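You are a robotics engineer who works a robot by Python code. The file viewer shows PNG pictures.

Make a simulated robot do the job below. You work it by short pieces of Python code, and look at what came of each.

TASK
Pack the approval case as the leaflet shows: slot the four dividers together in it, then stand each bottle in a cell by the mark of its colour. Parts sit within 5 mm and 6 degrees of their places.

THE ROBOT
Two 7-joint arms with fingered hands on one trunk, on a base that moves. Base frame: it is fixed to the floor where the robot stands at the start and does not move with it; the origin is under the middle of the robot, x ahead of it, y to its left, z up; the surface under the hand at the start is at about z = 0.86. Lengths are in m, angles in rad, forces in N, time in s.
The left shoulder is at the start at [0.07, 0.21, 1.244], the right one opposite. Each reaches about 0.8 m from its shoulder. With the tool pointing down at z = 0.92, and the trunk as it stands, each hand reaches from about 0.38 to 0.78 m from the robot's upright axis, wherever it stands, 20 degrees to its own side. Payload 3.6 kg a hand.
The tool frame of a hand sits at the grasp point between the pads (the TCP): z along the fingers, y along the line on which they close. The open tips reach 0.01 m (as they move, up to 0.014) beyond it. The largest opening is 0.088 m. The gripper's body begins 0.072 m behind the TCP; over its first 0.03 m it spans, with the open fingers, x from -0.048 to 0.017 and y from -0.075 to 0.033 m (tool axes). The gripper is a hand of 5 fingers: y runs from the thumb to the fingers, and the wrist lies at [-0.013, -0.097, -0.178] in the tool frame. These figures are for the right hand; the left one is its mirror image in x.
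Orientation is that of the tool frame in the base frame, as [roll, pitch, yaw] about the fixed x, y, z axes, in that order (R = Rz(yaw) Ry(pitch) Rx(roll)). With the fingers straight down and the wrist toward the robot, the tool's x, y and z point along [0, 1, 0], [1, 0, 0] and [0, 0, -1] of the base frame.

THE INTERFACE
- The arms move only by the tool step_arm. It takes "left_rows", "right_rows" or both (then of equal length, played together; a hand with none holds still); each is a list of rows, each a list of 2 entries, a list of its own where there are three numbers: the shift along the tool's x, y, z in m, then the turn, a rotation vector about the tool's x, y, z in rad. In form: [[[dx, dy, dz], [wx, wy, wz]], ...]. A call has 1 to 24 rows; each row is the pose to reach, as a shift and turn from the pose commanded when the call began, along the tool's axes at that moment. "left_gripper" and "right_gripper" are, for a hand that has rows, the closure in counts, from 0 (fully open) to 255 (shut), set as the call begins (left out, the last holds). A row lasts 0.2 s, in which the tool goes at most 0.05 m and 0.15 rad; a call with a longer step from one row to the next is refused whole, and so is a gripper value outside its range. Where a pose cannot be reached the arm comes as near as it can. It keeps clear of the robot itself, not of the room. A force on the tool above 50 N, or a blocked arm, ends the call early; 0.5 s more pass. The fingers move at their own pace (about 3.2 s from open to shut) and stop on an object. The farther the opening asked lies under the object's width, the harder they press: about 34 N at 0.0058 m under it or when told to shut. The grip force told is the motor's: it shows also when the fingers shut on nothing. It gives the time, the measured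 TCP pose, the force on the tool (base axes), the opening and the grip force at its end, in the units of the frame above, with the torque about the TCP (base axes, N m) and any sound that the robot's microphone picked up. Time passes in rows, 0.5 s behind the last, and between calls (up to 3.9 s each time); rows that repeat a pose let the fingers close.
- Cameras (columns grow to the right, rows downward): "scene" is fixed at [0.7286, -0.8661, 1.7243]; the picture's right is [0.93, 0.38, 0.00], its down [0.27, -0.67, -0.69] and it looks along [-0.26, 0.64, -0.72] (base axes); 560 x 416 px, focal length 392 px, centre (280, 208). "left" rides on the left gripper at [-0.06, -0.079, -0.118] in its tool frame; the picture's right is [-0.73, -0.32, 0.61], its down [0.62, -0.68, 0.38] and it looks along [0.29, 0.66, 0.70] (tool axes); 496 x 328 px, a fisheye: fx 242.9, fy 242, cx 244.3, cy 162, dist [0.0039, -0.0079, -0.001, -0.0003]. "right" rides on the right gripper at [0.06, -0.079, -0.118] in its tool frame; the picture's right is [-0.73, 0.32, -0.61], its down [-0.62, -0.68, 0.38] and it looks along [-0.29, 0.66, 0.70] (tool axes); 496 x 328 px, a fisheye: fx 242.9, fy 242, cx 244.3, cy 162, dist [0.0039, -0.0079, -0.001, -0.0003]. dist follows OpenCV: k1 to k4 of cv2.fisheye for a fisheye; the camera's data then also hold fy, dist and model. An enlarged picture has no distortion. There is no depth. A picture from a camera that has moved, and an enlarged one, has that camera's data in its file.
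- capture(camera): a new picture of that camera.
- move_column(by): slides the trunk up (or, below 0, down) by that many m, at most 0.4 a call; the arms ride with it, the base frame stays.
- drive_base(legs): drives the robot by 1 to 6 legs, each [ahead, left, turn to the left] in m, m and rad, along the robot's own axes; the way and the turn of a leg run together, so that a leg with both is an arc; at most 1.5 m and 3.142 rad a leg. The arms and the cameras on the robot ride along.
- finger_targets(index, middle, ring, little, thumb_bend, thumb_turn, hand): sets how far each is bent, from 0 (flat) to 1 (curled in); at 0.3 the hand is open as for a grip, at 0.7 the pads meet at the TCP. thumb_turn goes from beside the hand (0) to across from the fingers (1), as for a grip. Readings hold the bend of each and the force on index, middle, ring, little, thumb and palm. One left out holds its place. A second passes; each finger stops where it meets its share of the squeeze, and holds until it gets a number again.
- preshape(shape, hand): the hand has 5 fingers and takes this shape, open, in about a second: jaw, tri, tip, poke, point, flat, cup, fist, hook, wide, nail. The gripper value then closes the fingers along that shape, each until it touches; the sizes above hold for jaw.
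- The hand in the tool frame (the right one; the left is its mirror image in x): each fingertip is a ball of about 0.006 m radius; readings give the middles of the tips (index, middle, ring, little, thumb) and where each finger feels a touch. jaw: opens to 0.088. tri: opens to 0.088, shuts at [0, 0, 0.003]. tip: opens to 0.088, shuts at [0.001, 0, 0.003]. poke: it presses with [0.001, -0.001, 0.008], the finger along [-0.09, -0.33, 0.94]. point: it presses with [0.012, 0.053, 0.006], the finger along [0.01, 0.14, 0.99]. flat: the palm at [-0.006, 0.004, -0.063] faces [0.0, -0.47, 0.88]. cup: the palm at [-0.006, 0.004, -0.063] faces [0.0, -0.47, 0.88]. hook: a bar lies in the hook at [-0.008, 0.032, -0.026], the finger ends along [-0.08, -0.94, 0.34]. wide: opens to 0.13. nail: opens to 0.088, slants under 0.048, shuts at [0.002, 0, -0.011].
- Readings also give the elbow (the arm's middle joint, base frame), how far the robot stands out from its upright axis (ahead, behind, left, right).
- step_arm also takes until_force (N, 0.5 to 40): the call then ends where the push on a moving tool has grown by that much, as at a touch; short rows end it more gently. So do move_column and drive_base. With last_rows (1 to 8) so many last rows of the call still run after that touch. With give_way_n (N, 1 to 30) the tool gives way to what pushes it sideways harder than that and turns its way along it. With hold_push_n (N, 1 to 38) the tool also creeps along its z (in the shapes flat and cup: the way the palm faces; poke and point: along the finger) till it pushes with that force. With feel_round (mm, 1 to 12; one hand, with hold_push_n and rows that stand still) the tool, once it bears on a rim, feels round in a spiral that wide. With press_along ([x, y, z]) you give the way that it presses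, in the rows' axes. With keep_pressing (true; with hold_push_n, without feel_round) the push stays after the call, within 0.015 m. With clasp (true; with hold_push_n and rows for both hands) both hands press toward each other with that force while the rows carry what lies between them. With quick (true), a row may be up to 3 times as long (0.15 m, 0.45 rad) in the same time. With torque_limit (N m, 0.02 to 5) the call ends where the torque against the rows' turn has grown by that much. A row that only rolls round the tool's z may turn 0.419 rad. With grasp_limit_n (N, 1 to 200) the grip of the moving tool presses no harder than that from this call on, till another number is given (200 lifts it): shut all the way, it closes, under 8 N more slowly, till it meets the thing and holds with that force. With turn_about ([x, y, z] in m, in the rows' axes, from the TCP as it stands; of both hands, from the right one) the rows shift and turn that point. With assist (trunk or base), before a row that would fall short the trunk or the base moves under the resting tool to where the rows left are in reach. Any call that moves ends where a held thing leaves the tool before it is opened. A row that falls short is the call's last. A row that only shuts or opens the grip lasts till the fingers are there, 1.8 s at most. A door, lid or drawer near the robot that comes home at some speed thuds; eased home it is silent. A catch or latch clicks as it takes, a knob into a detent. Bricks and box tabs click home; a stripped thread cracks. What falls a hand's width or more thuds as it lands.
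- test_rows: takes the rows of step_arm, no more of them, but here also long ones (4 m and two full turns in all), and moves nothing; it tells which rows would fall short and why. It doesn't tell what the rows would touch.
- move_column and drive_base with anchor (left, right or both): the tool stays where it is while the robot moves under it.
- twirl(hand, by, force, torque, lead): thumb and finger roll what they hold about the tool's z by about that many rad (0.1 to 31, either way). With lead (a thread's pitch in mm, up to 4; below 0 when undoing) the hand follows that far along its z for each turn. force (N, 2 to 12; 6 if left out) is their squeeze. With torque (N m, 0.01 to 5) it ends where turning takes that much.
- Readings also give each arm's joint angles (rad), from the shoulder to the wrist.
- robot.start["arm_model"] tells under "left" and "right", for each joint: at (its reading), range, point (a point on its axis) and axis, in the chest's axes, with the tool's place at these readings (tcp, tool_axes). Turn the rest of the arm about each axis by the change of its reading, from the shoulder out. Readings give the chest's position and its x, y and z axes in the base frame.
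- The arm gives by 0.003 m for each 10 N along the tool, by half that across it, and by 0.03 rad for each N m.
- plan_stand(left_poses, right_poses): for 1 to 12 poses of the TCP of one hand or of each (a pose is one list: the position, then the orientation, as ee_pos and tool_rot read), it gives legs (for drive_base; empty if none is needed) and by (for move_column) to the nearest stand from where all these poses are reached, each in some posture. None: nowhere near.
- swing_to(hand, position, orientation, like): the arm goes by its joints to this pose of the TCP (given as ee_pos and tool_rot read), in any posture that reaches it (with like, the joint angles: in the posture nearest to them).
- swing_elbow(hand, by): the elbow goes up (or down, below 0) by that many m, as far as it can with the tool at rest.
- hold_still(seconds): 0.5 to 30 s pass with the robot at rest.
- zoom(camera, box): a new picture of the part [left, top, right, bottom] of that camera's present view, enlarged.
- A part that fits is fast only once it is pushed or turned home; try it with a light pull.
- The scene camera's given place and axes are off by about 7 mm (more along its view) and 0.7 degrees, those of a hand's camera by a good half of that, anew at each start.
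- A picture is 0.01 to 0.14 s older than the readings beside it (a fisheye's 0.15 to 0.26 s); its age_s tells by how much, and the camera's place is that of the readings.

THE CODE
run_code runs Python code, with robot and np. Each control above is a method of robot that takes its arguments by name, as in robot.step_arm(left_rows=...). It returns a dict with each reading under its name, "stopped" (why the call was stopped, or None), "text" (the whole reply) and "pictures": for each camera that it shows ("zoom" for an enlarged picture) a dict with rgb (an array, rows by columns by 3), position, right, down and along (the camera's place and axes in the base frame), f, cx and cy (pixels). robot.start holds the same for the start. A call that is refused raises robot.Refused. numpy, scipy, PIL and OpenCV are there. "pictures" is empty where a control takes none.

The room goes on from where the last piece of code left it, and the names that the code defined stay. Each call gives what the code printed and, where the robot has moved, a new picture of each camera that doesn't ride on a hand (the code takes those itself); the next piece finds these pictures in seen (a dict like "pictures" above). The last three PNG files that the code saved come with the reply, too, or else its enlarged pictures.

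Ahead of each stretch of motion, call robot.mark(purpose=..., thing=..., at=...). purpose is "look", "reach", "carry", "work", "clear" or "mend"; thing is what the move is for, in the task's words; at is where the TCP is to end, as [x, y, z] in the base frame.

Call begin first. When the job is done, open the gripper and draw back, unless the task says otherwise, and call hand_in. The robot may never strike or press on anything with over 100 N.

Request:
begin()

```text
The code runs in /workdir/runs/start0.
time: 0.0
left_ee_pos: [0.5686, -0.0222, 1.1162]
left_tool_rot: [-3.14, -0.001, 1.57]
left_force: [0.3, 0.0, 0.2]
left_moment: [0.0, -0.01, -0.02]
left_width: 0.0878
left_grasp_force: 0.1
left_shape: jaw
left_bend: [0.3, 0.3, 0.3, 0.3, 0.3, 0.97]
left_finger forces: [0.0, 0.1, 0.0, 0.1, 0.1, 0.1]
left_fingertips: [[-0.0049, 0.0495, 0.0022], [0.009, 0.0495, 0.0036], [0.023, 0.0499, -0.0003], [0.0359, 0.0476, -0.0156], [0.0005, -0.0496, 0.0009]]
left_joint angles: [1.744, 0.281, -1.623, 1.606, 1.103, -1.412, 1.374]
left_elbow: [0.3711, 0.2679, 1.2914]
right_ee_pos: [0.3098, -0.4771, 1.1517]
right_tool_rot: [-3.139, 0.0, 1.571]
right_force: [0.0, -0.4, -0.6]
right_moment: [0.02, 0.01, -0.03]
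right_width: 0.0875
right_grasp_force: 0.0
right_shape: jaw
right_bend: [0.3, 0.3, 0.3, 0.3, 0.3, 0.97]
right_finger forces: [0.2, 0.0, 0.0, 0.0, 0.0, 0.0]
right_fingertips: [[0.0052, 0.0493, 0.0011], [-0.0088, 0.0497, 0.003], [-0.0226, 0.0504, -0.0001], [-0.0358, 0.0486, -0.0161], [0.0, -0.0496, 0.0009]]
right_joint angles: [-1.155, 1.049, 1.658, 2.199, 1.597, -1.412, 0.108]
right_elbow: [-0.0453, -0.4934, 1.1953]
trunk travel left (down, up): [-0.779, 0.161]
robot x, y, heading: [-0.0019, 0.0004, 0.004]
stands out: [0.632, 0.267, 0.324, 0.559]
chest position: [0.0015, -0.0028, 1.2433]
chest axes: [[1.0, 0.0, -0.0019], [0.0, 1.0, 0.0016], [0.0019, -0.0016, 1.0]]
at 0 s; pictures: scene
```

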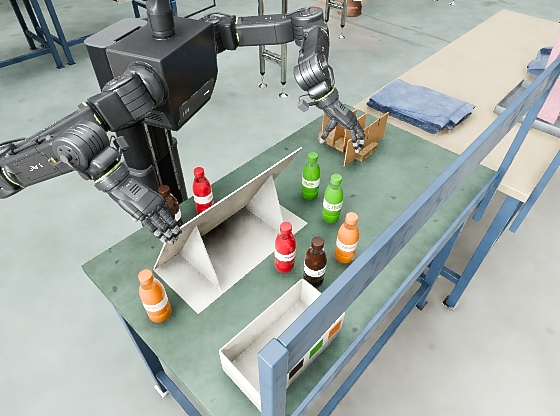

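```python
from PIL import Image
import json
def save(p,name,scale=1):
    im=Image.fromarray(np.asarray(p['rgb']).astype(np.uint8))
    if scale!=1: im=im.resize((int(im.width*scale),int(im.height*scale)),Image.LANCZOS)
    im.save(name)
print(robot.start.keys())
print({k:v for k,v in robot.start['pictures']['scene'].items() if k!='rgb'})
print(json.dumps(robot.start['arm_model'],default=str))
L=robot.capture(camera='left'); R=robot.capture(camera='right')
print(L['text'])
print({k:v for k,v in L['pictures']['left'].items() if k!='rgb'})
save(L['pictures']['left'],'l.png',2); save(R['pictures']['right'],'r.png',2); save(robot.start['pictures']['scene'],'s.png',2)
```

```text
dict_keys(['stopped', 'text', 'time', 'left_ee_pos', 'left_tool_rot', 'left_force', 'left_moment', 'left_width', 'left_grasp_force', 'left_shape', 'left_bend', 'left_finger forces', 'left_fingertips', 'left_joint angles', 'left_elbow', 'right_ee_pos', 'right_tool_rot', 'right_force', 'right_moment', 'right_width', 'right_grasp_force', 'right_shape', 'right_bend', 'right_finger forces', 'right_fingertips', 'right_joint angles', 'right_elbow', 'trunk travel left (down, up)', 'robot x, y, heading', 'stands out', 'chest position', 'chest axes', 'pictures', 'arm_model'])
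{'position': array([ 0.7286, -0.8661,  1.7243]), 'right': array([0.9267, 0.3758, 0.    ]), 'down': array([ 0.2714, -0.6692, -0.6917]), 'along': array([-0.26  ,  0.641 , -0.7222]), 'f': 392.1, 'cx': 280.0, 'cy': 208.0, 'age_s': 0.023}
{"left": {"at": [1.74271, 0.2817, -1.62351, 1.60553, 1.10357, -1.41145, 1.37427], "range": [[-1.15192, 2.96706], [-0.40143, 2.56563], [-2.56563, 2.56563], [0.03491, 2.51327], [-2.86234, 2.86234], [-1.41372, 1.41372], [-3.00197, 3.00197]], "point": [[0.0676, 0.1443, 0.0], [0.0676, 0.2123, -0.0001], [0.1547, 0.2379, 0.0152], [0.3661, 0.2697, 0.0507], [0.4172, 0.1866, 0.0548], [0.4666, -0.0052, 0.0532], [0.4998, -0.0053, 0.0094]], "axis": [[0.0, -1.0, 0.0016], [-0.173, 0.0016, 0.9849], [-0.9461, -0.2783, -0.1657], [0.1584, 0.049, -0.9862], [-0.2496, 0.9683, 0.008], [-0.7816, -0.1966, -0.592], [-0.604, 0.0016, 0.797]], "slides": [false, false, false, false, false, false, false], "tcp": [0.564, -0.0181, -0.1243], "tool_axes": [[-0.0001, 1.0, -0.002], [1.0, 0.0001, 0.0027], [0.0027, -0.002, -1.0]]}, "right": {"at": [-1.15454, 1.04859, 1.65771, 2.19999, 1.59663, -1.41215, 0.10908], "range": [[-1.15192, 2.96706], [-0.40143, 2.56563], [-2.56563, 2.56563], [0.03491, 2.51327], [-2.86234, 2.86234], [-1.41372, 1.41372], [-3.00197, 3.00197]], "point": [[0.0676, -0.1404, 0.0005], [0.0676, -0.2083, 0.0006], [0.0257, -0.2881, -0.0179], [-0.0503, -0.4887, -0.0486], [0.0337, -0.5075, -0.0024], [0.2075, -0.4859, 0.09], [0.2407, -0.486, 0.0461]], "axis": [[0.0, -1.0, 0.0016], [-0.406, 0.0014, 0.9139], [-0.4559, -0.867, -0.2012], [-0.4733, 0.0447, 0.8798], [0.8777, 0.1089, 0.4666], [0.0872, -0.9939, 0.0681], [0.6039, -0.0016, -0.797]], "slides": [false, false, false, false, false, false, false], "tcp": [0.3049, -0.4737, -0.0876], "tool_axes": [[-0.0005, 1.0, -0.0024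], [1.0, 0.0005, 0.0026], [0.0026, -0.0024, -1.0]]}}
taken
{'position': array([ 0.4902, -0.0823,  1.2357]), 'right': array([-0.3224, -0.7263, -0.607 ]), 'down': array([-0.6821,  0.6229, -0.383 ]), 'along': array([ 0.6563,  0.2905, -0.6963]), 'f': 242.9, 'cx': 244.3, 'cy': 162.0, 'fy': 242.0, 'dist': array([ 0.0039, -0.0079, -0.001 , -0.0003]), 'model': 'fisheye', 'age_s': 0.191}
at 0 s; pictures: l.png, r.png, s.png
```

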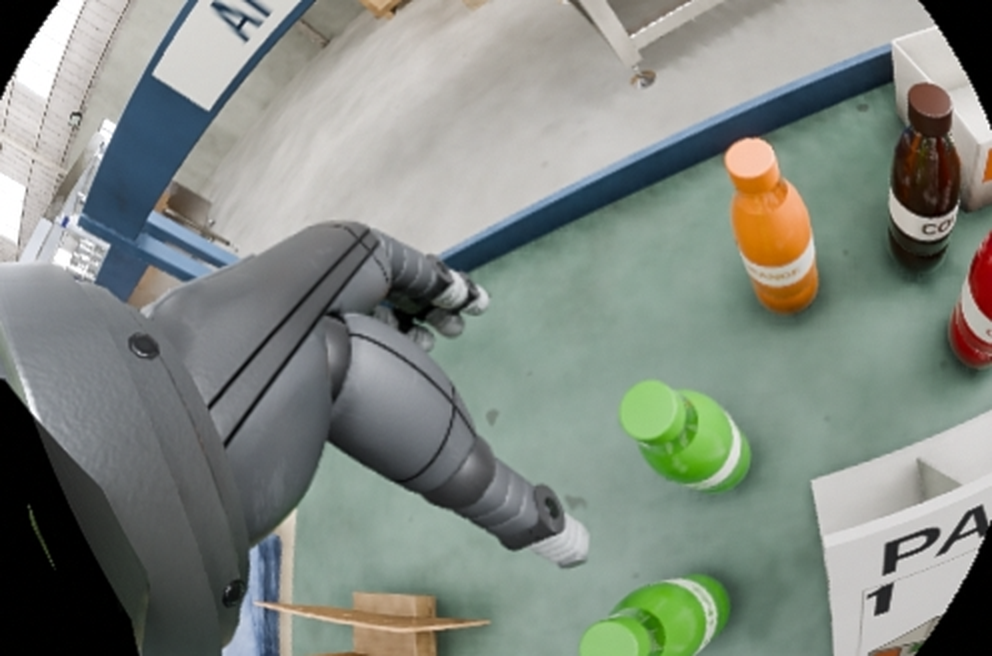

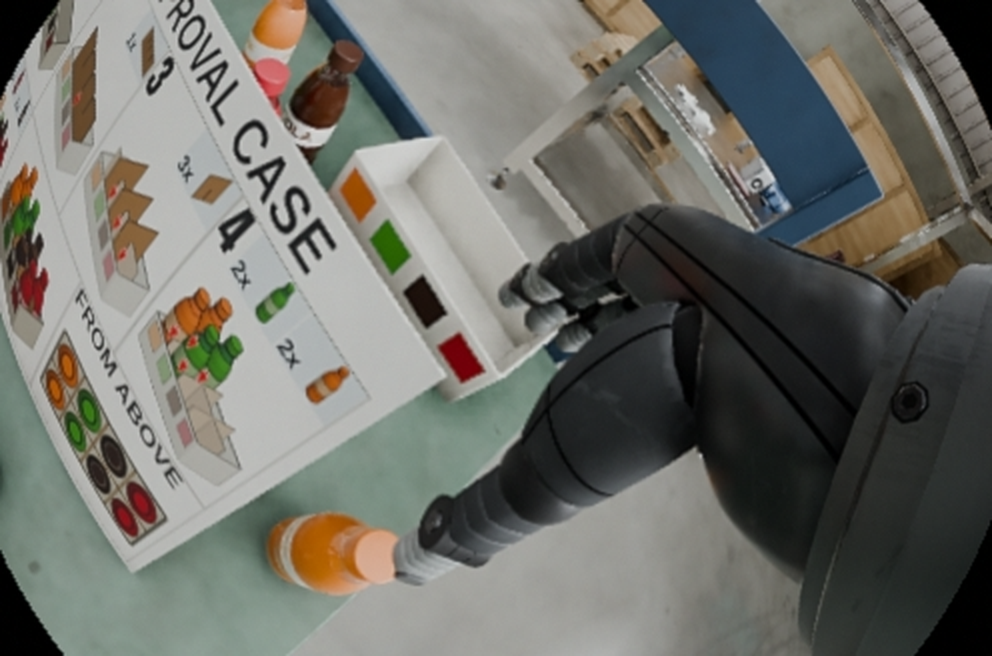

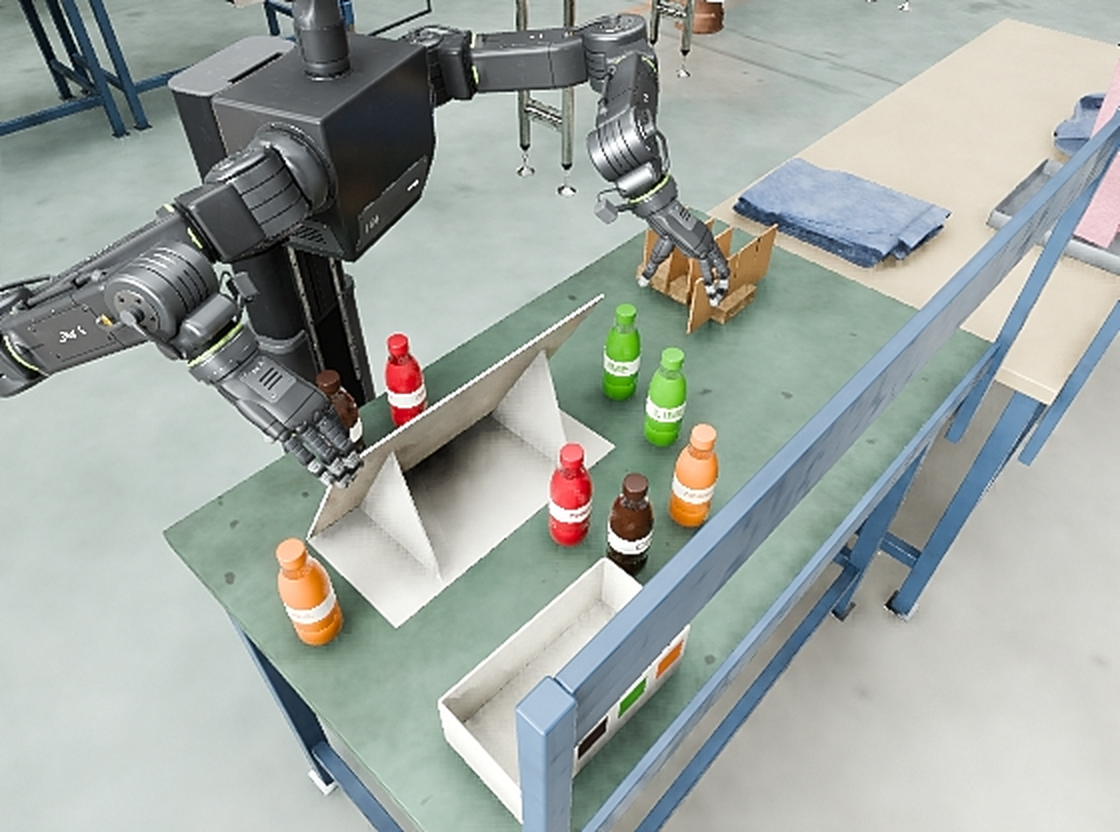

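```python
def Z(cam,box,name=None):
    r=robot.zoom(camera=cam,box=box); p=r['pictures']['zoom']
    if name: save(p,name)
    return p
def info(p): return {k:(np.round(v,4).tolist() if isinstance(v,np.ndarray) else v) for k,v in p.items() if k!='rgb'}, p['rgb'].shape
z1=Z('right',[0,0,200,150],'z1.png'); print(info(z1))
z2=Z('right',[0,110,200,300],'z2.png'); print(info(z2))
z3=Z('scene',[305,100,400,175],'z3.png'); print(info(z3))
```

```text
({'position': [0.2292, -0.4185, 1.2707], 'right': [0.3241, -0.726, 0.6066], 'down': [-0.6811, -0.624, -0.3829], 'along': [0.6566, -0.2891, -0.6967], 'f': 236.8, 'cx': 507.8, 'cy': 507.8, 'age_s': 0.198}, (496, 496, 3))
({'position': [0.2292, -0.4185, 1.2707], 'right': [0.3241, -0.726, 0.6066], 'down': [-0.6811, -0.624, -0.3829], 'along': [0.6566, -0.2891, -0.6967], 'f': 198.6, 'cx': 425.8, 'cy': 69.8, 'age_s': 0.198}, (496, 496, 3))
({'position': [0.7286, -0.8661, 1.7243], 'right': [0.9267, 0.3758, 0.0], 'down': [0.2714, -0.6692, -0.6917], 'along': [-0.26, 0.641, -0.7222], 'f': 2174.8, 'cx': -122.1, 'cy': 599.0, 'age_s': 0.023}, (416, 560, 3))
at 0 s; pictures: z1.png, z2.png, z3.png
```

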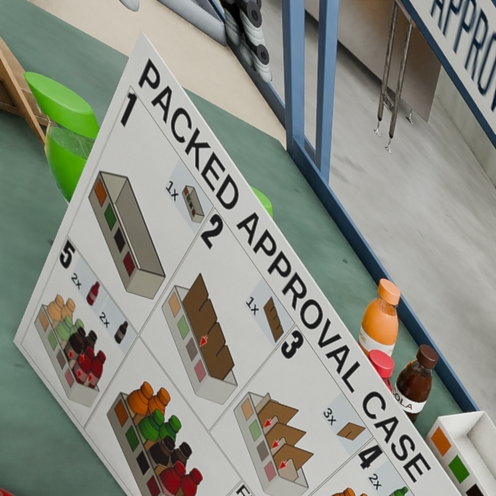

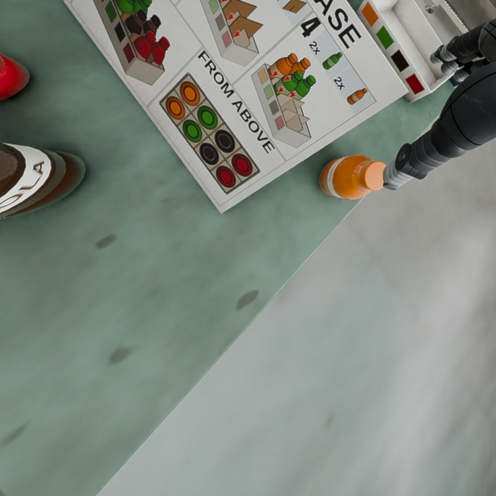

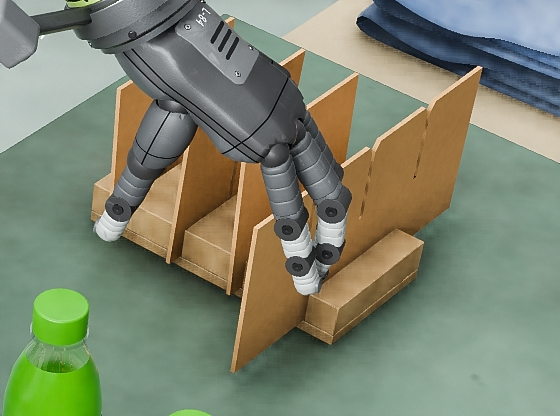

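```python
import cv2
from scipy.spatial.transform import Rotation as Rot
def ray(p,u,v):
    if p.get('model')=='fisheye':
        K=np.array([[p['f'],0,p['cx']],[0,p['fy'],p['cy']],[0,0,1]])
        x=cv2.fisheye.undistortPoints(np.array([[[u,v]]],float),K,np.array(p['dist'],float))[0,0]
    else: x=[(u-p['cx'])/p['f'],(v-p['cy'])/p['f']]
    d=np.array(p['right'])*x[0]+np.array(p['down'])*x[1]+np.array(p['along'])
    return d/np.linalg.norm(d)
def hitz(p,u,v,z):
    d=ray(p,u,v); o=np.array(p['position']); return o+d*(z-o[2])/d[2]
def proj(p,P):
    P=np.atleast_2d(np.array(P,float))-np.array(p['position'])
    c=np.stack([P@np.array(p['right']),P@np.array(p['down']),P@np.array(p['along'])],1)
    if p.get('model')=='fisheye':
        r=np.hypot(c[:,0],c[:,1]); th=np.arctan2(r,c[:,2]); k=p['dist']
        td=th*(1+k[0]*th**2+k[1]*th**4+k[2]*th**6+k[3]*th**8); s=td/np.maximum(r,1e-9)
        return np.stack([p['cx']+p['f']*s*c[:,0],p['cy']+p['fy']*s*c[:,1]],1)
    return np.stack([p['cx']+p['f']*c[:,0]/c[:,2],p['cy']+p['f']*c[:,1]/c[:,2]],1)
def tri(obs):
    A=np.zeros((3,3));b=np.zeros(3)
    for p,u,v in obs:
        d=ray(p,u,v);M=np.eye(3)-np.outer(d,d);A+=M;b+=M@np.array(p['position'])
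    X=np.linalg.solve(A,b)
    return X,[float(np.linalg.norm(np.cross(X-np.array(p['position']),ray(p,u,v)))) for p,u,v in obs]
def rectify(p,O,ex,ey,w,h,res):
    xs=np.arange(0,w,res);ys=np.arange(0,h,res);X,Y=np.meshgrid(xs,ys)
    P=np.array(O)+X[...,None]*np.array(ex)+Y[...,None]*np.array(ey)
    uv=proj(p,P.reshape(-1,3)).reshape(len(ys),len(xs),2).astype(np.float32)
    return cv2.remap(np.asarray(p['rgb']).astype(np.uint8),uv[...,0],uv[...,1],cv2.INTER_CUBIC)
np.set_printoptions(precision=4,suppress=True)
S0=robot.start['pictures']['scene']; R0=R['pictures']['right']; L0=L['pictures']['left']
print('leaflet top-left', tri([(S0,302,147.5),(z1,142,32),(L0,406,240)]))
print('top right', tri([(z2,409,90),(R0,221,187)]))
print('bot right', hitz(z2,221,212,0.86), 'bot left',hitz(z1,14,342,0.86))
for nm,uv in dict(corner=(82,266),base1=(198,313),base2=(307,222),far=(495,171)).items(): print(nm,hitz(S0,*uv,0.86))
za=Z('right',[0,0,90,90],'z1.png')
zb=Z('right',[30,60,130,160],'z2.png')
zc=Z('right',[0,130,140,290],'z3.png')
```

```text
leaflet top-left (array([ 0.4855, -0.0887,  1.1198]), [0.01760176223549216, 0.01633506839860513, 0.015048997200584457])
top right (array([ 0.2292, -0.4185,  1.2707]), [9.51923466678909e-15, 9.489891934293921e-15])
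bot right [ 0.1867 -0.4152  0.86  ] bot left [ 0.3402 -0.0155  0.86  ]
corner [ 0.0076 -0.4969  0.86  ]
base1 [ 0.3656 -0.5011  0.86  ]
base2 [ 0.5128 -0.122   0.86  ]
far [1.0214 0.3314 0.86  ]
at 0 s; pictures: z1.png, z2.png, z3.png
```

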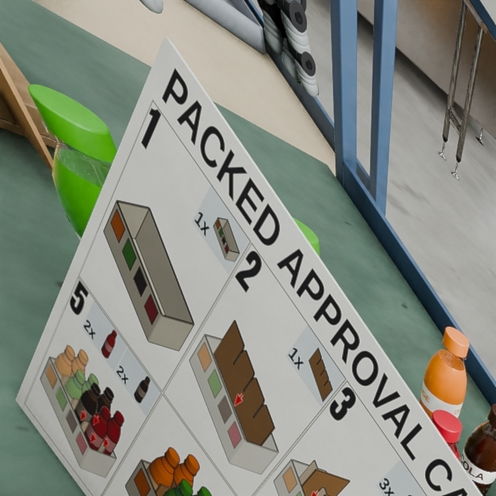

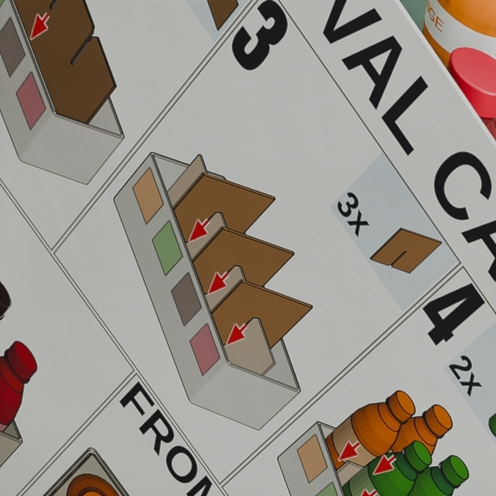

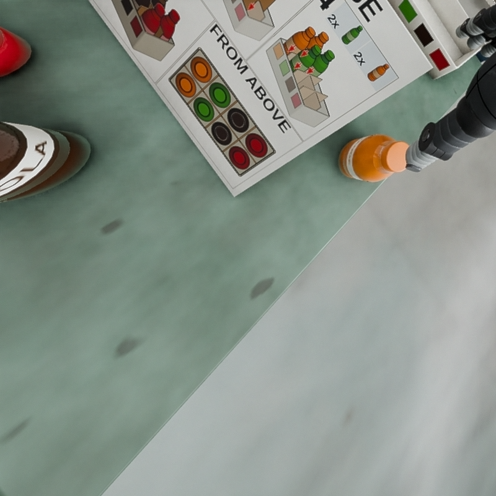

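```python
dTL=ray(z1,142,32);dTR=ray(z2,409,90);dBR=ray(z2,221,212);dBL=ray(z1,14,342)
o=np.array(z1['position'])
A=np.stack([dTL,-dTR,dBR,-dBL],1); n=np.linalg.svd(A)[2][-1]; n*=np.sign(n[0])
s=np.linalg.norm(hitz(z2,221,212,0.86)-o)/n[2]
TL,TR,BR,BL=[o+s*n[i]*d for i,d in enumerate([dTL,dTR,dBR,dBL])]
print(TL,TR,BR,BL)
ex=(TR-TL);w=np.linalg.norm(ex);ex/=w;ey=BL-TL;h=np.linalg.norm(ey);ey/=h
print(w,h,ex@ey)
zs=[z1,z2,za,zb,Z('right',[60,130,140,260]),Z('right',[10,150,100,280]),Z('right',[20,0,90,90]),Z('right',[100,90,190,210])]
zs.sort(key=lambda p:p['f']); print([p['f'] for p in zs])
out=None
for p in zs:
    im=rectify(p,TL,ex,ey,w,h,w/1300)
    q=dict(p);q['rgb']=np.full_like(p['rgb'],255);m=rectify(q,TL,ex,ey,w,h,w/1300)[...,0]>254
    m=cv2.erode(m.astype(np.uint8),np.ones((9,9)))>0
    if out is None: out=im
    else: out[m]=im[m]
Image.fromarray(out).save('leaf.png')
```

```text
[ 0.4846 -0.069   1.1259] [ 0.3304 -0.4711  1.1284] [ 0.1867 -0.4152  0.86  ] [ 0.3409 -0.013   0.8575]
0.4307441194672342 0.3095790700622407 -0.007572585780521005
[198.6, 236.8, 277.6, 277.6, 478.4, 587.8, 693.0, 855.8]
at 0 s; pictures: leaf.png
```

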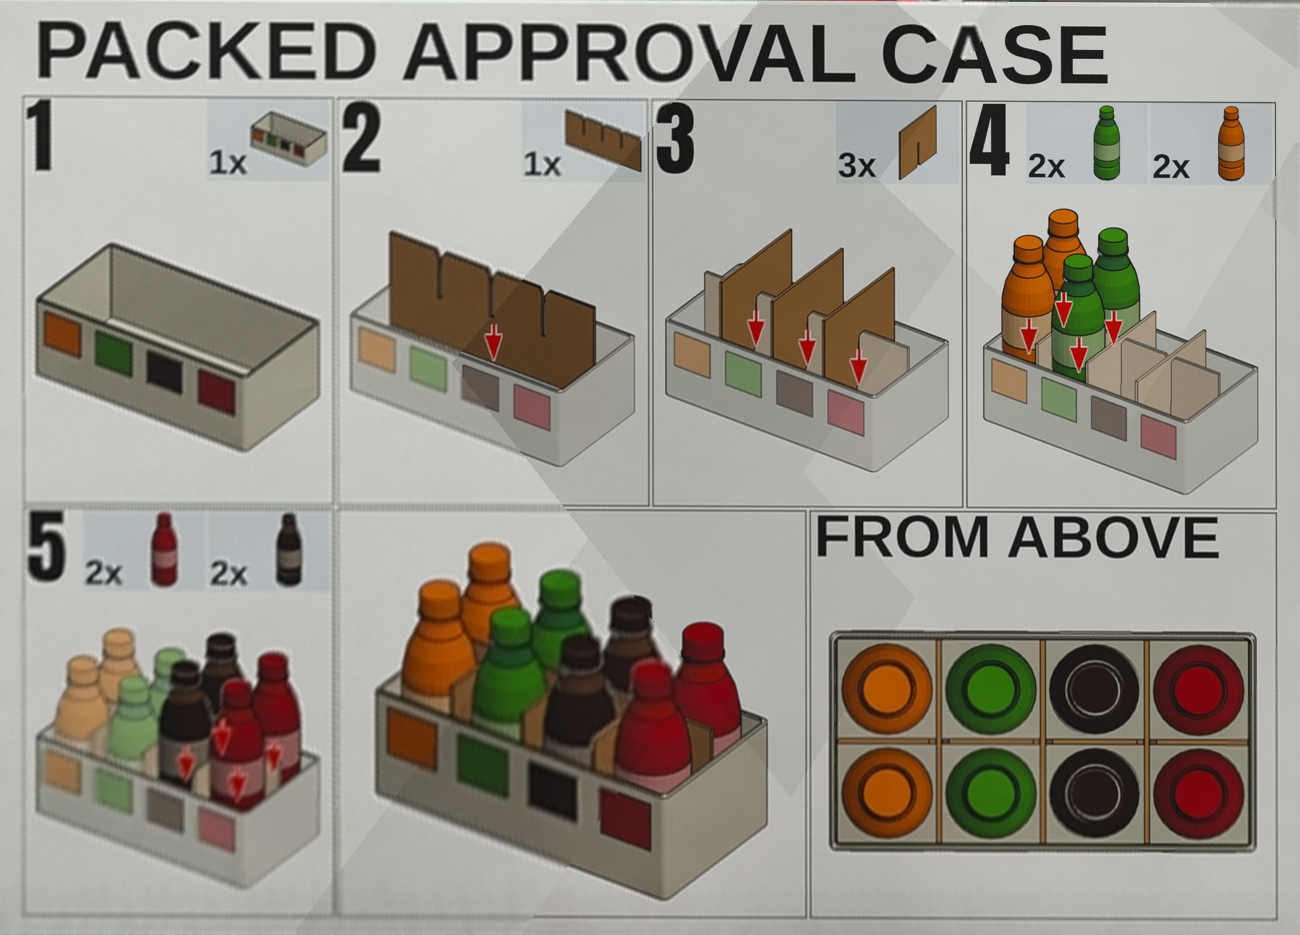

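```python
c1=Z('scene',[205,265,360,416],'z1.png'); print(info(c1))
c2=Z('right',[150,55,300,215],'z2.png'); print(info(c2))
c3=Z('left',[110,230,270,328],'z3.png'); print(info(c3))
```

```text
({'position': [0.7286, -0.8661, 1.7243], 'right': [0.9267, 0.3758, 0.0], 'down': [0.2714, -0.6692, -0.6917], 'along': [-0.26, 0.641, -0.7222], 'f': 1080.2, 'cx': 273.1, 'cy': -157.0, 'age_s': 0.023}, (416, 560, 3))
({'position': [0.2292, -0.4185, 1.2707], 'right': [0.3241, -0.726, 0.6066], 'down': [-0.6811, -0.624, -0.3829], 'along': [0.6566, -0.2891, -0.6967], 'f': 673.8, 'cx': 311.7, 'cy': 337.6, 'age_s': 0.198}, (496, 496, 3))
({'position': [0.4902, -0.0823, 1.2357], 'right': [-0.3224, -0.7263, -0.607], 'down': [-0.6821, 0.6229, -0.383], 'along': [0.6563, 0.2905, -0.6963], 'f': 556.6, 'cx': 425.1, 'cy': -96.6, 'age_s': 0.191}, (496, 496, 3))
at 0 s; pictures: z1.png, z2.png, z3.png
```

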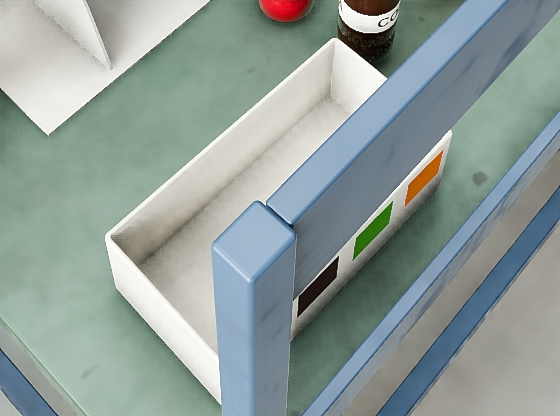

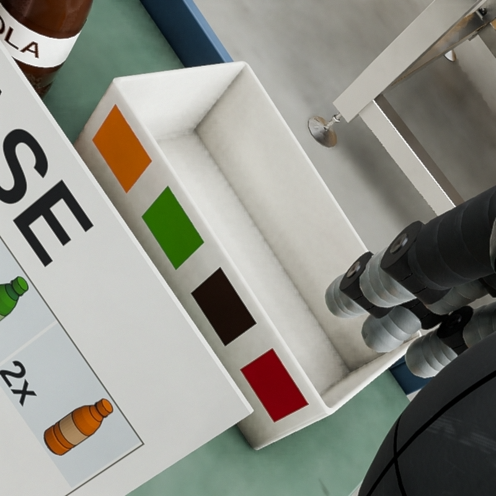

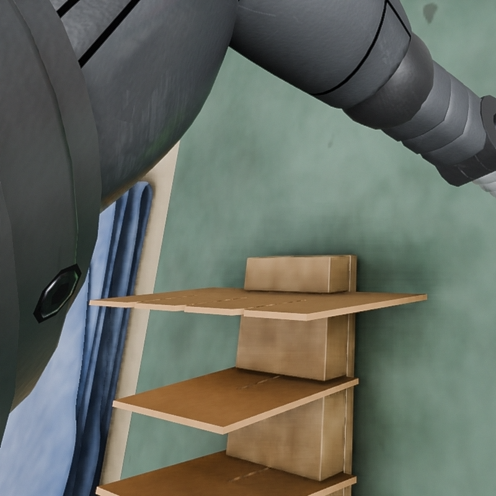

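```python
print('case near-left top',tri([(c1,335,38),(c2,114,78)]))
print('case near-right top',tri([(c1,106,236),(c2,328,415)]))
print('case near-right bottom',tri([(c1,116,288),(c2,256,450)]))
print('case far-left top',tri([(c1,452,130),(c2,246,61)]))
print('long top -y',tri([(z3,256,226),(c3,306,317)]))
print('long top +y',tri([(z3,480,67),(c3,90,303)]))
print('long bot -y',tri([(z3,234,372),(c3,427,297)]))
print('short1 top +y',tri([(z3,357,73),(c3,113,403)]))
print('short1 bot -y',tri([(z3,229,294),(c3,358,381)]))
print('short2 top +y',tri([(z3,303,50),(c3,97,490)]))
print('short2 bot -y',tri([(z3,168,263),(c3,355,480)]))
print('rack corner bot',tri([(z3,331,345),(c3,357,256)]))
print('orange1 cap',tri([(S0,352,216),(L0,375,79)]))
print('cola cap',tri([(S0,318,240),(L0,465,50)]))
print('green1 cap',tri([(S0,336.5,177),(L0,323,204)]))
print('green2 cap',tri([(S0,313,155),(L0,305,325)]))
print('orange2 cap',tri([(S0,145,273),(R0,190,277)]))
im=rectify(S0,[1.2,0.7,0.86],[0,-1,0],[-1,0,0],1.7,1.4,0.0015)
Image.fromarray(im).save('top.png')
b1=Z('scene',[260,140,380,295],'z1.png')
b2=Z('scene',[110,155,240,330],'z2.png')
```

```text
case near-left top (array([ 0.5858, -0.3563,  0.9478]), [0.011469090518261891, 0.011469090518261662])
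case near-right top (array([ 0.488 , -0.5911,  0.9462]), [0.004712570463630302, 0.004712570463630296])
case near-right bottom (array([ 0.4886, -0.5934,  0.8567]), [0.006313511594745851, 0.006313511594745749])
case far-left top (array([ 0.7018, -0.4069,  0.9514]), [0.009888135847053172, 0.00988813584705309])
long top -y (array([0.55  , 0.1789, 0.9728]), [0.014310156939238343, 0.014310156939238665])
long top +y (array([0.6319, 0.3638, 0.9911]), [0.013279174082187007, 0.01327917408218708])
long bot -y (array([0.5503, 0.2009, 0.8407]), [0.014227519961060163, 0.014227519961060154])
short1 top +y (array([0.565 , 0.3153, 0.9995]), [0.01325506479000249, 0.013255064790002435])
short1 bot -y (array([0.5259, 0.2727, 0.8462]), [0.015612150744419349, 0.015612150744419424])
short2 top +y (array([0.5303, 0.3086, 1.0107]), [0.01281017599363808, 0.012810175993638179])
short2 bot -y (array([0.4771, 0.3052, 0.8337]), [0.016134969474618618, 0.016134969474618868])
rack corner bot (array([0.5989, 0.2482, 0.8458]), [0.015534122293319285, 0.015534122293319122])
orange1 cap (array([ 0.6545, -0.1849,  1.0132]), [0.010036737067378967, 0.010036737067379174])
cola cap (array([ 0.6004, -0.2951,  1.0149]), [0.007445119354947672, 0.007445119354947408])
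green1 cap (array([ 0.5779, -0.0525,  1.0087]), [0.011923653441189296, 0.0119236534411894])
green2 cap (array([0.4812, 0.0319, 0.9899]), [0.00992211110829547, 0.00992211110829545])
orange2 cap (array([ 0.2802, -0.5262,  1.018 ]), [0.0029195173176564918, 0.0029195173176566076])
at 0 s; pictures: top.png, z1.png, z2.png
```

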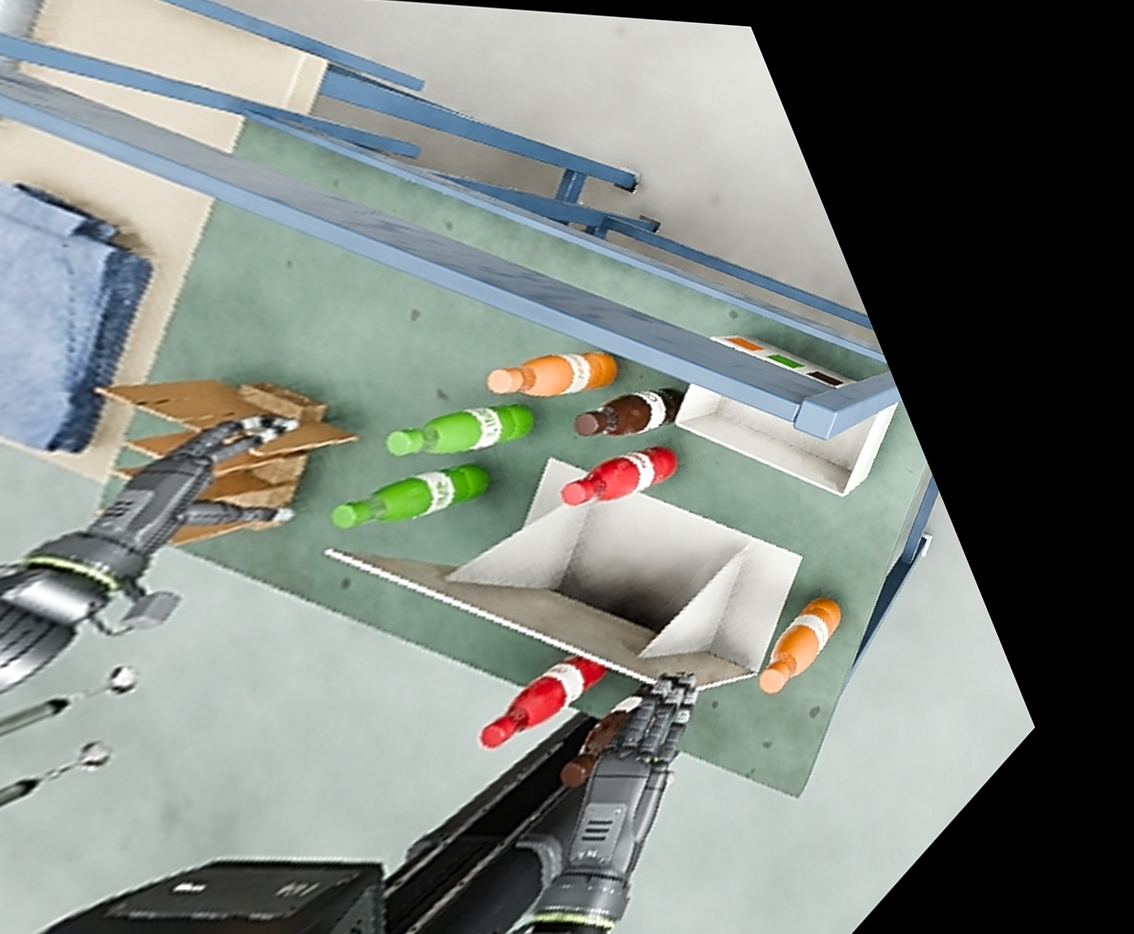

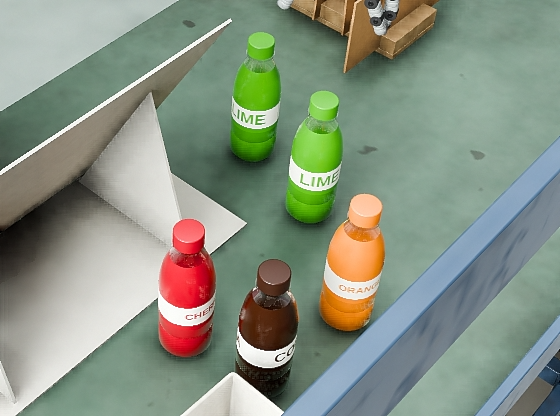

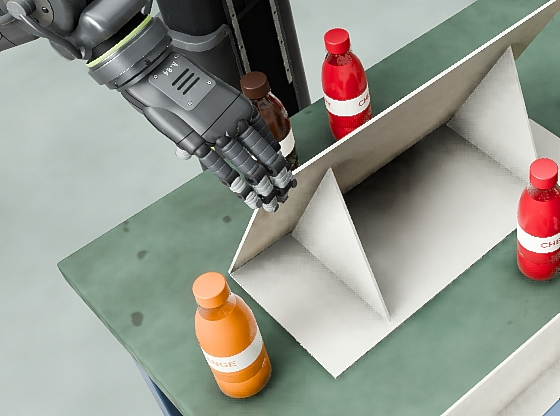

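```python
PICS={}
def ZZ(name,cam,cx,cy,half):
    if cam=='scene': hx,hy=half*560/416,half; W,H=560,416
    else: hx=hy=half; W,H=496,328
    cx=min(max(cx,hx),W-hx); cy=min(max(cy,hy),H-hy)
    p=Z(cam,[int(round(v)) for v in (cx-hx,cy-hy,cx+hx,cy+hy)]); p['cam']=cam; p['shot']=SHOT[0]; PICS[name]=p; return p
SHOT=[0]
for n_,p_,c_ in [('S0',S0,'scene'),('L0',L0,'left'),('R0',R0,'right'),('z1',z1,'right'),('z2',z2,'right'),('z3',z3,'scene'),('c1',c1,'scene'),('c2',c2,'right'),('c3',c3,'left'),('b1',b1,'scene'),('b2',b2,'scene'),('za',za,'right')]:
    p_['cam']=c_;p_['shot']=0;PICS[n_]=p_
def show(names,scale=2):
    for i,n in enumerate(names): save(PICS[n],f'v{i}_{n}.png',scale)
ZZ('l1','left',430,70,66);ZZ('l2','left',340,240,88);ZZ('r1','right',100,250,78)
show(['l1','l2','r1'])
```

```text
at 0 s; pictures: v0_l1.png, v1_l2.png, v2_r1.png
```

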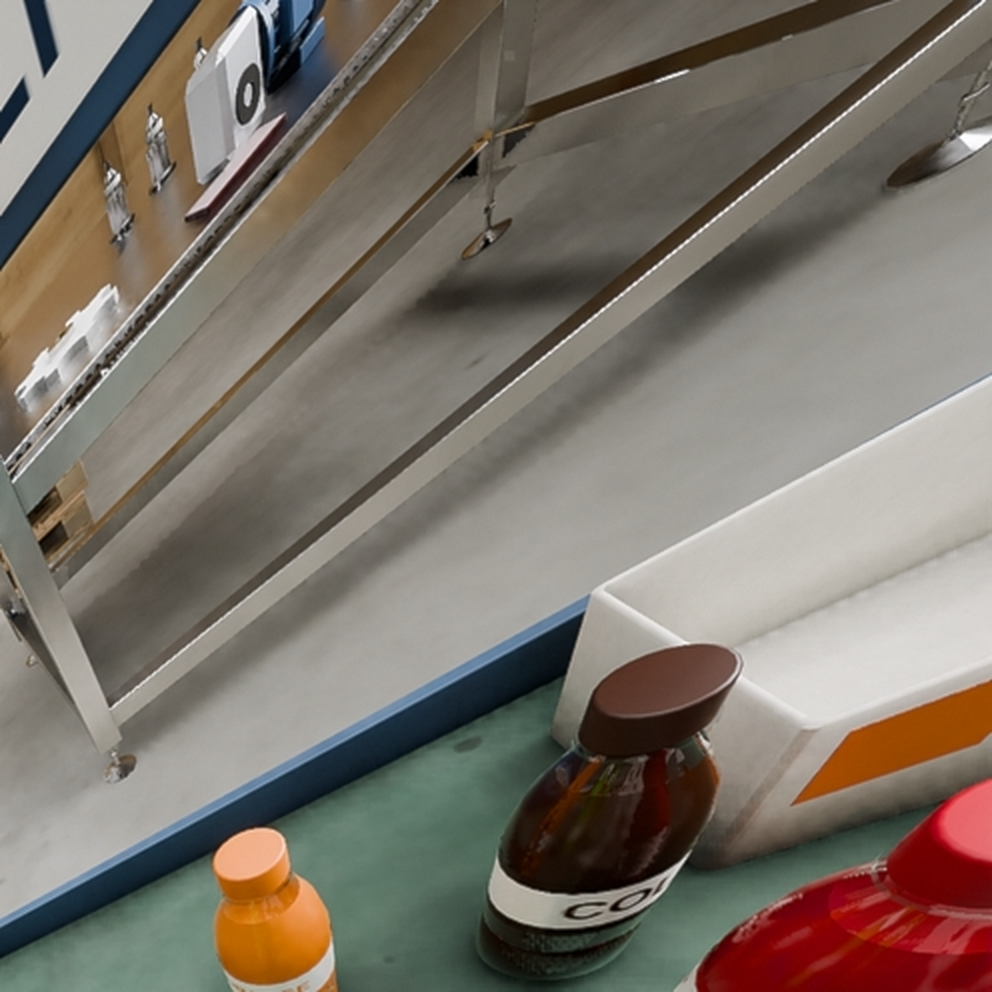

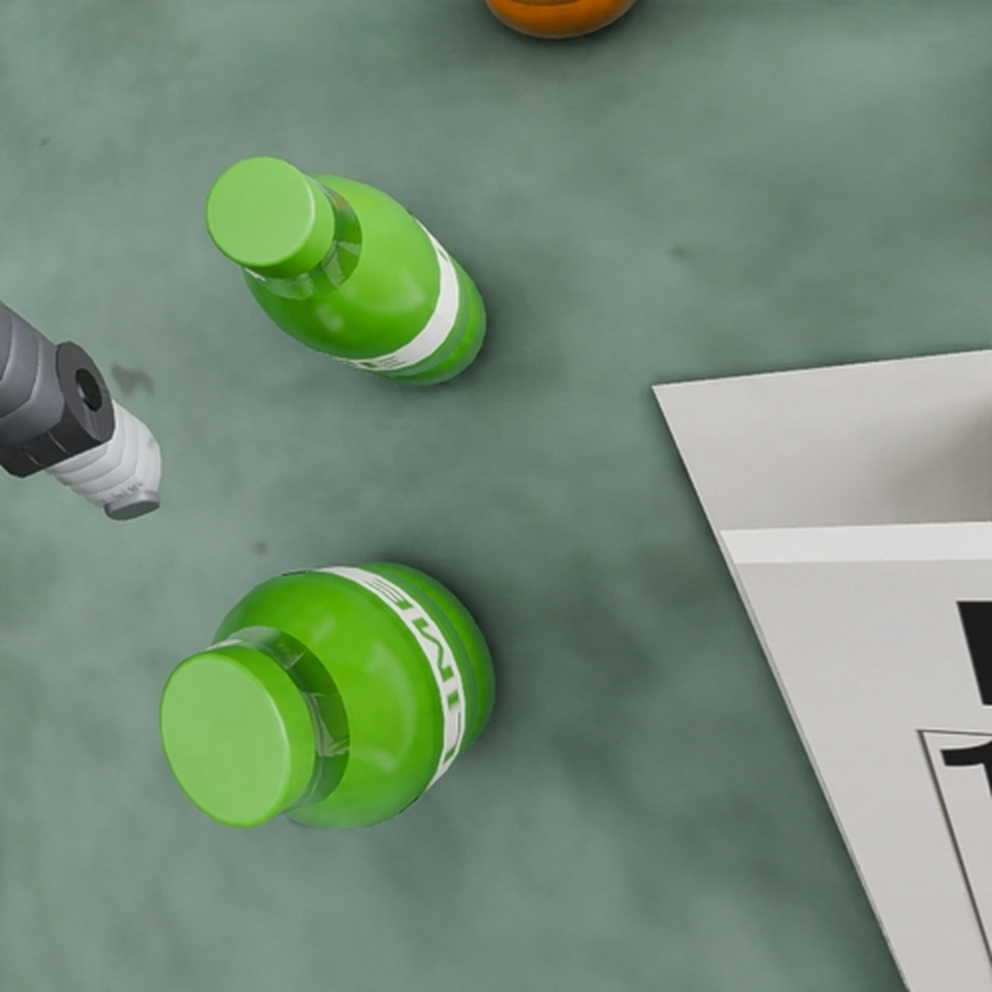

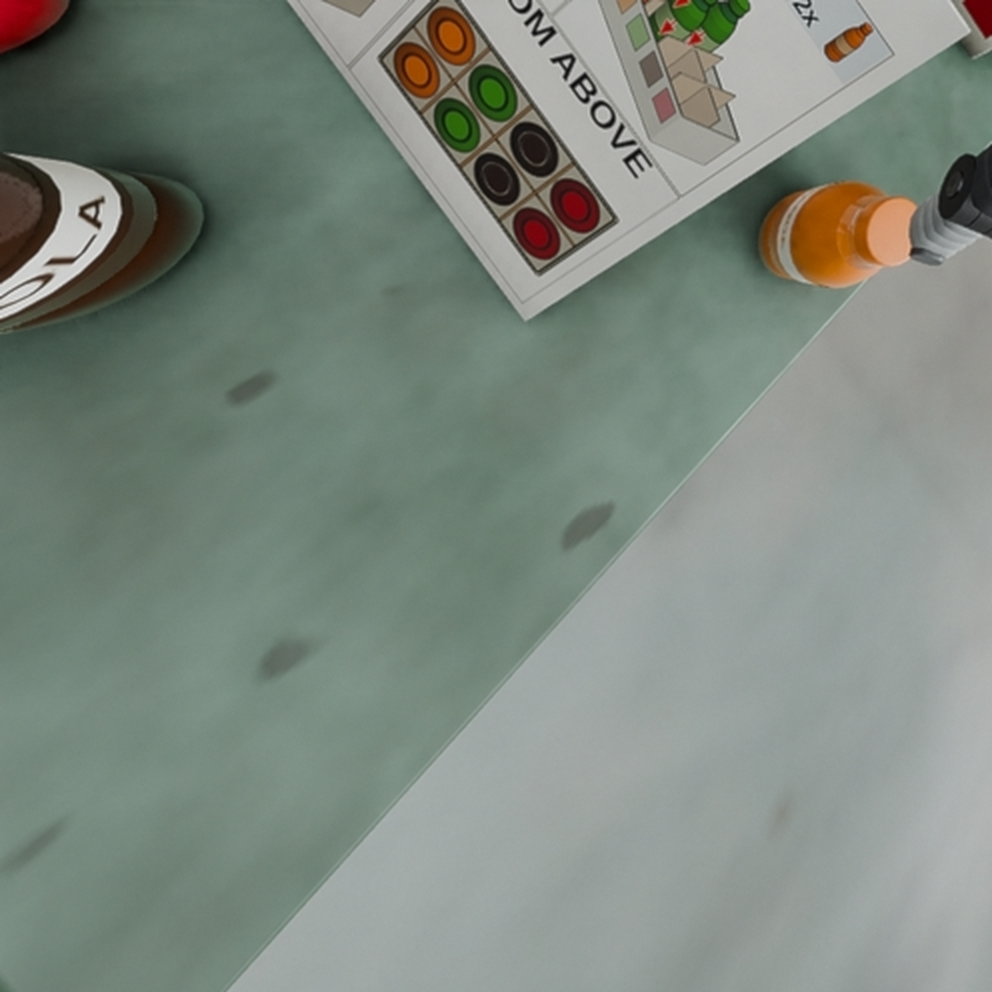

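```python
ZZ('s1','scene',335,168,40);ZZ('s2','scene',150,250,50);ZZ('s3','scene',320,250,42)
show(['s1','s2','s3'])
```

```text
at 0 s; pictures: v0_s1.png, v1_s2.png, v2_s3.png
```

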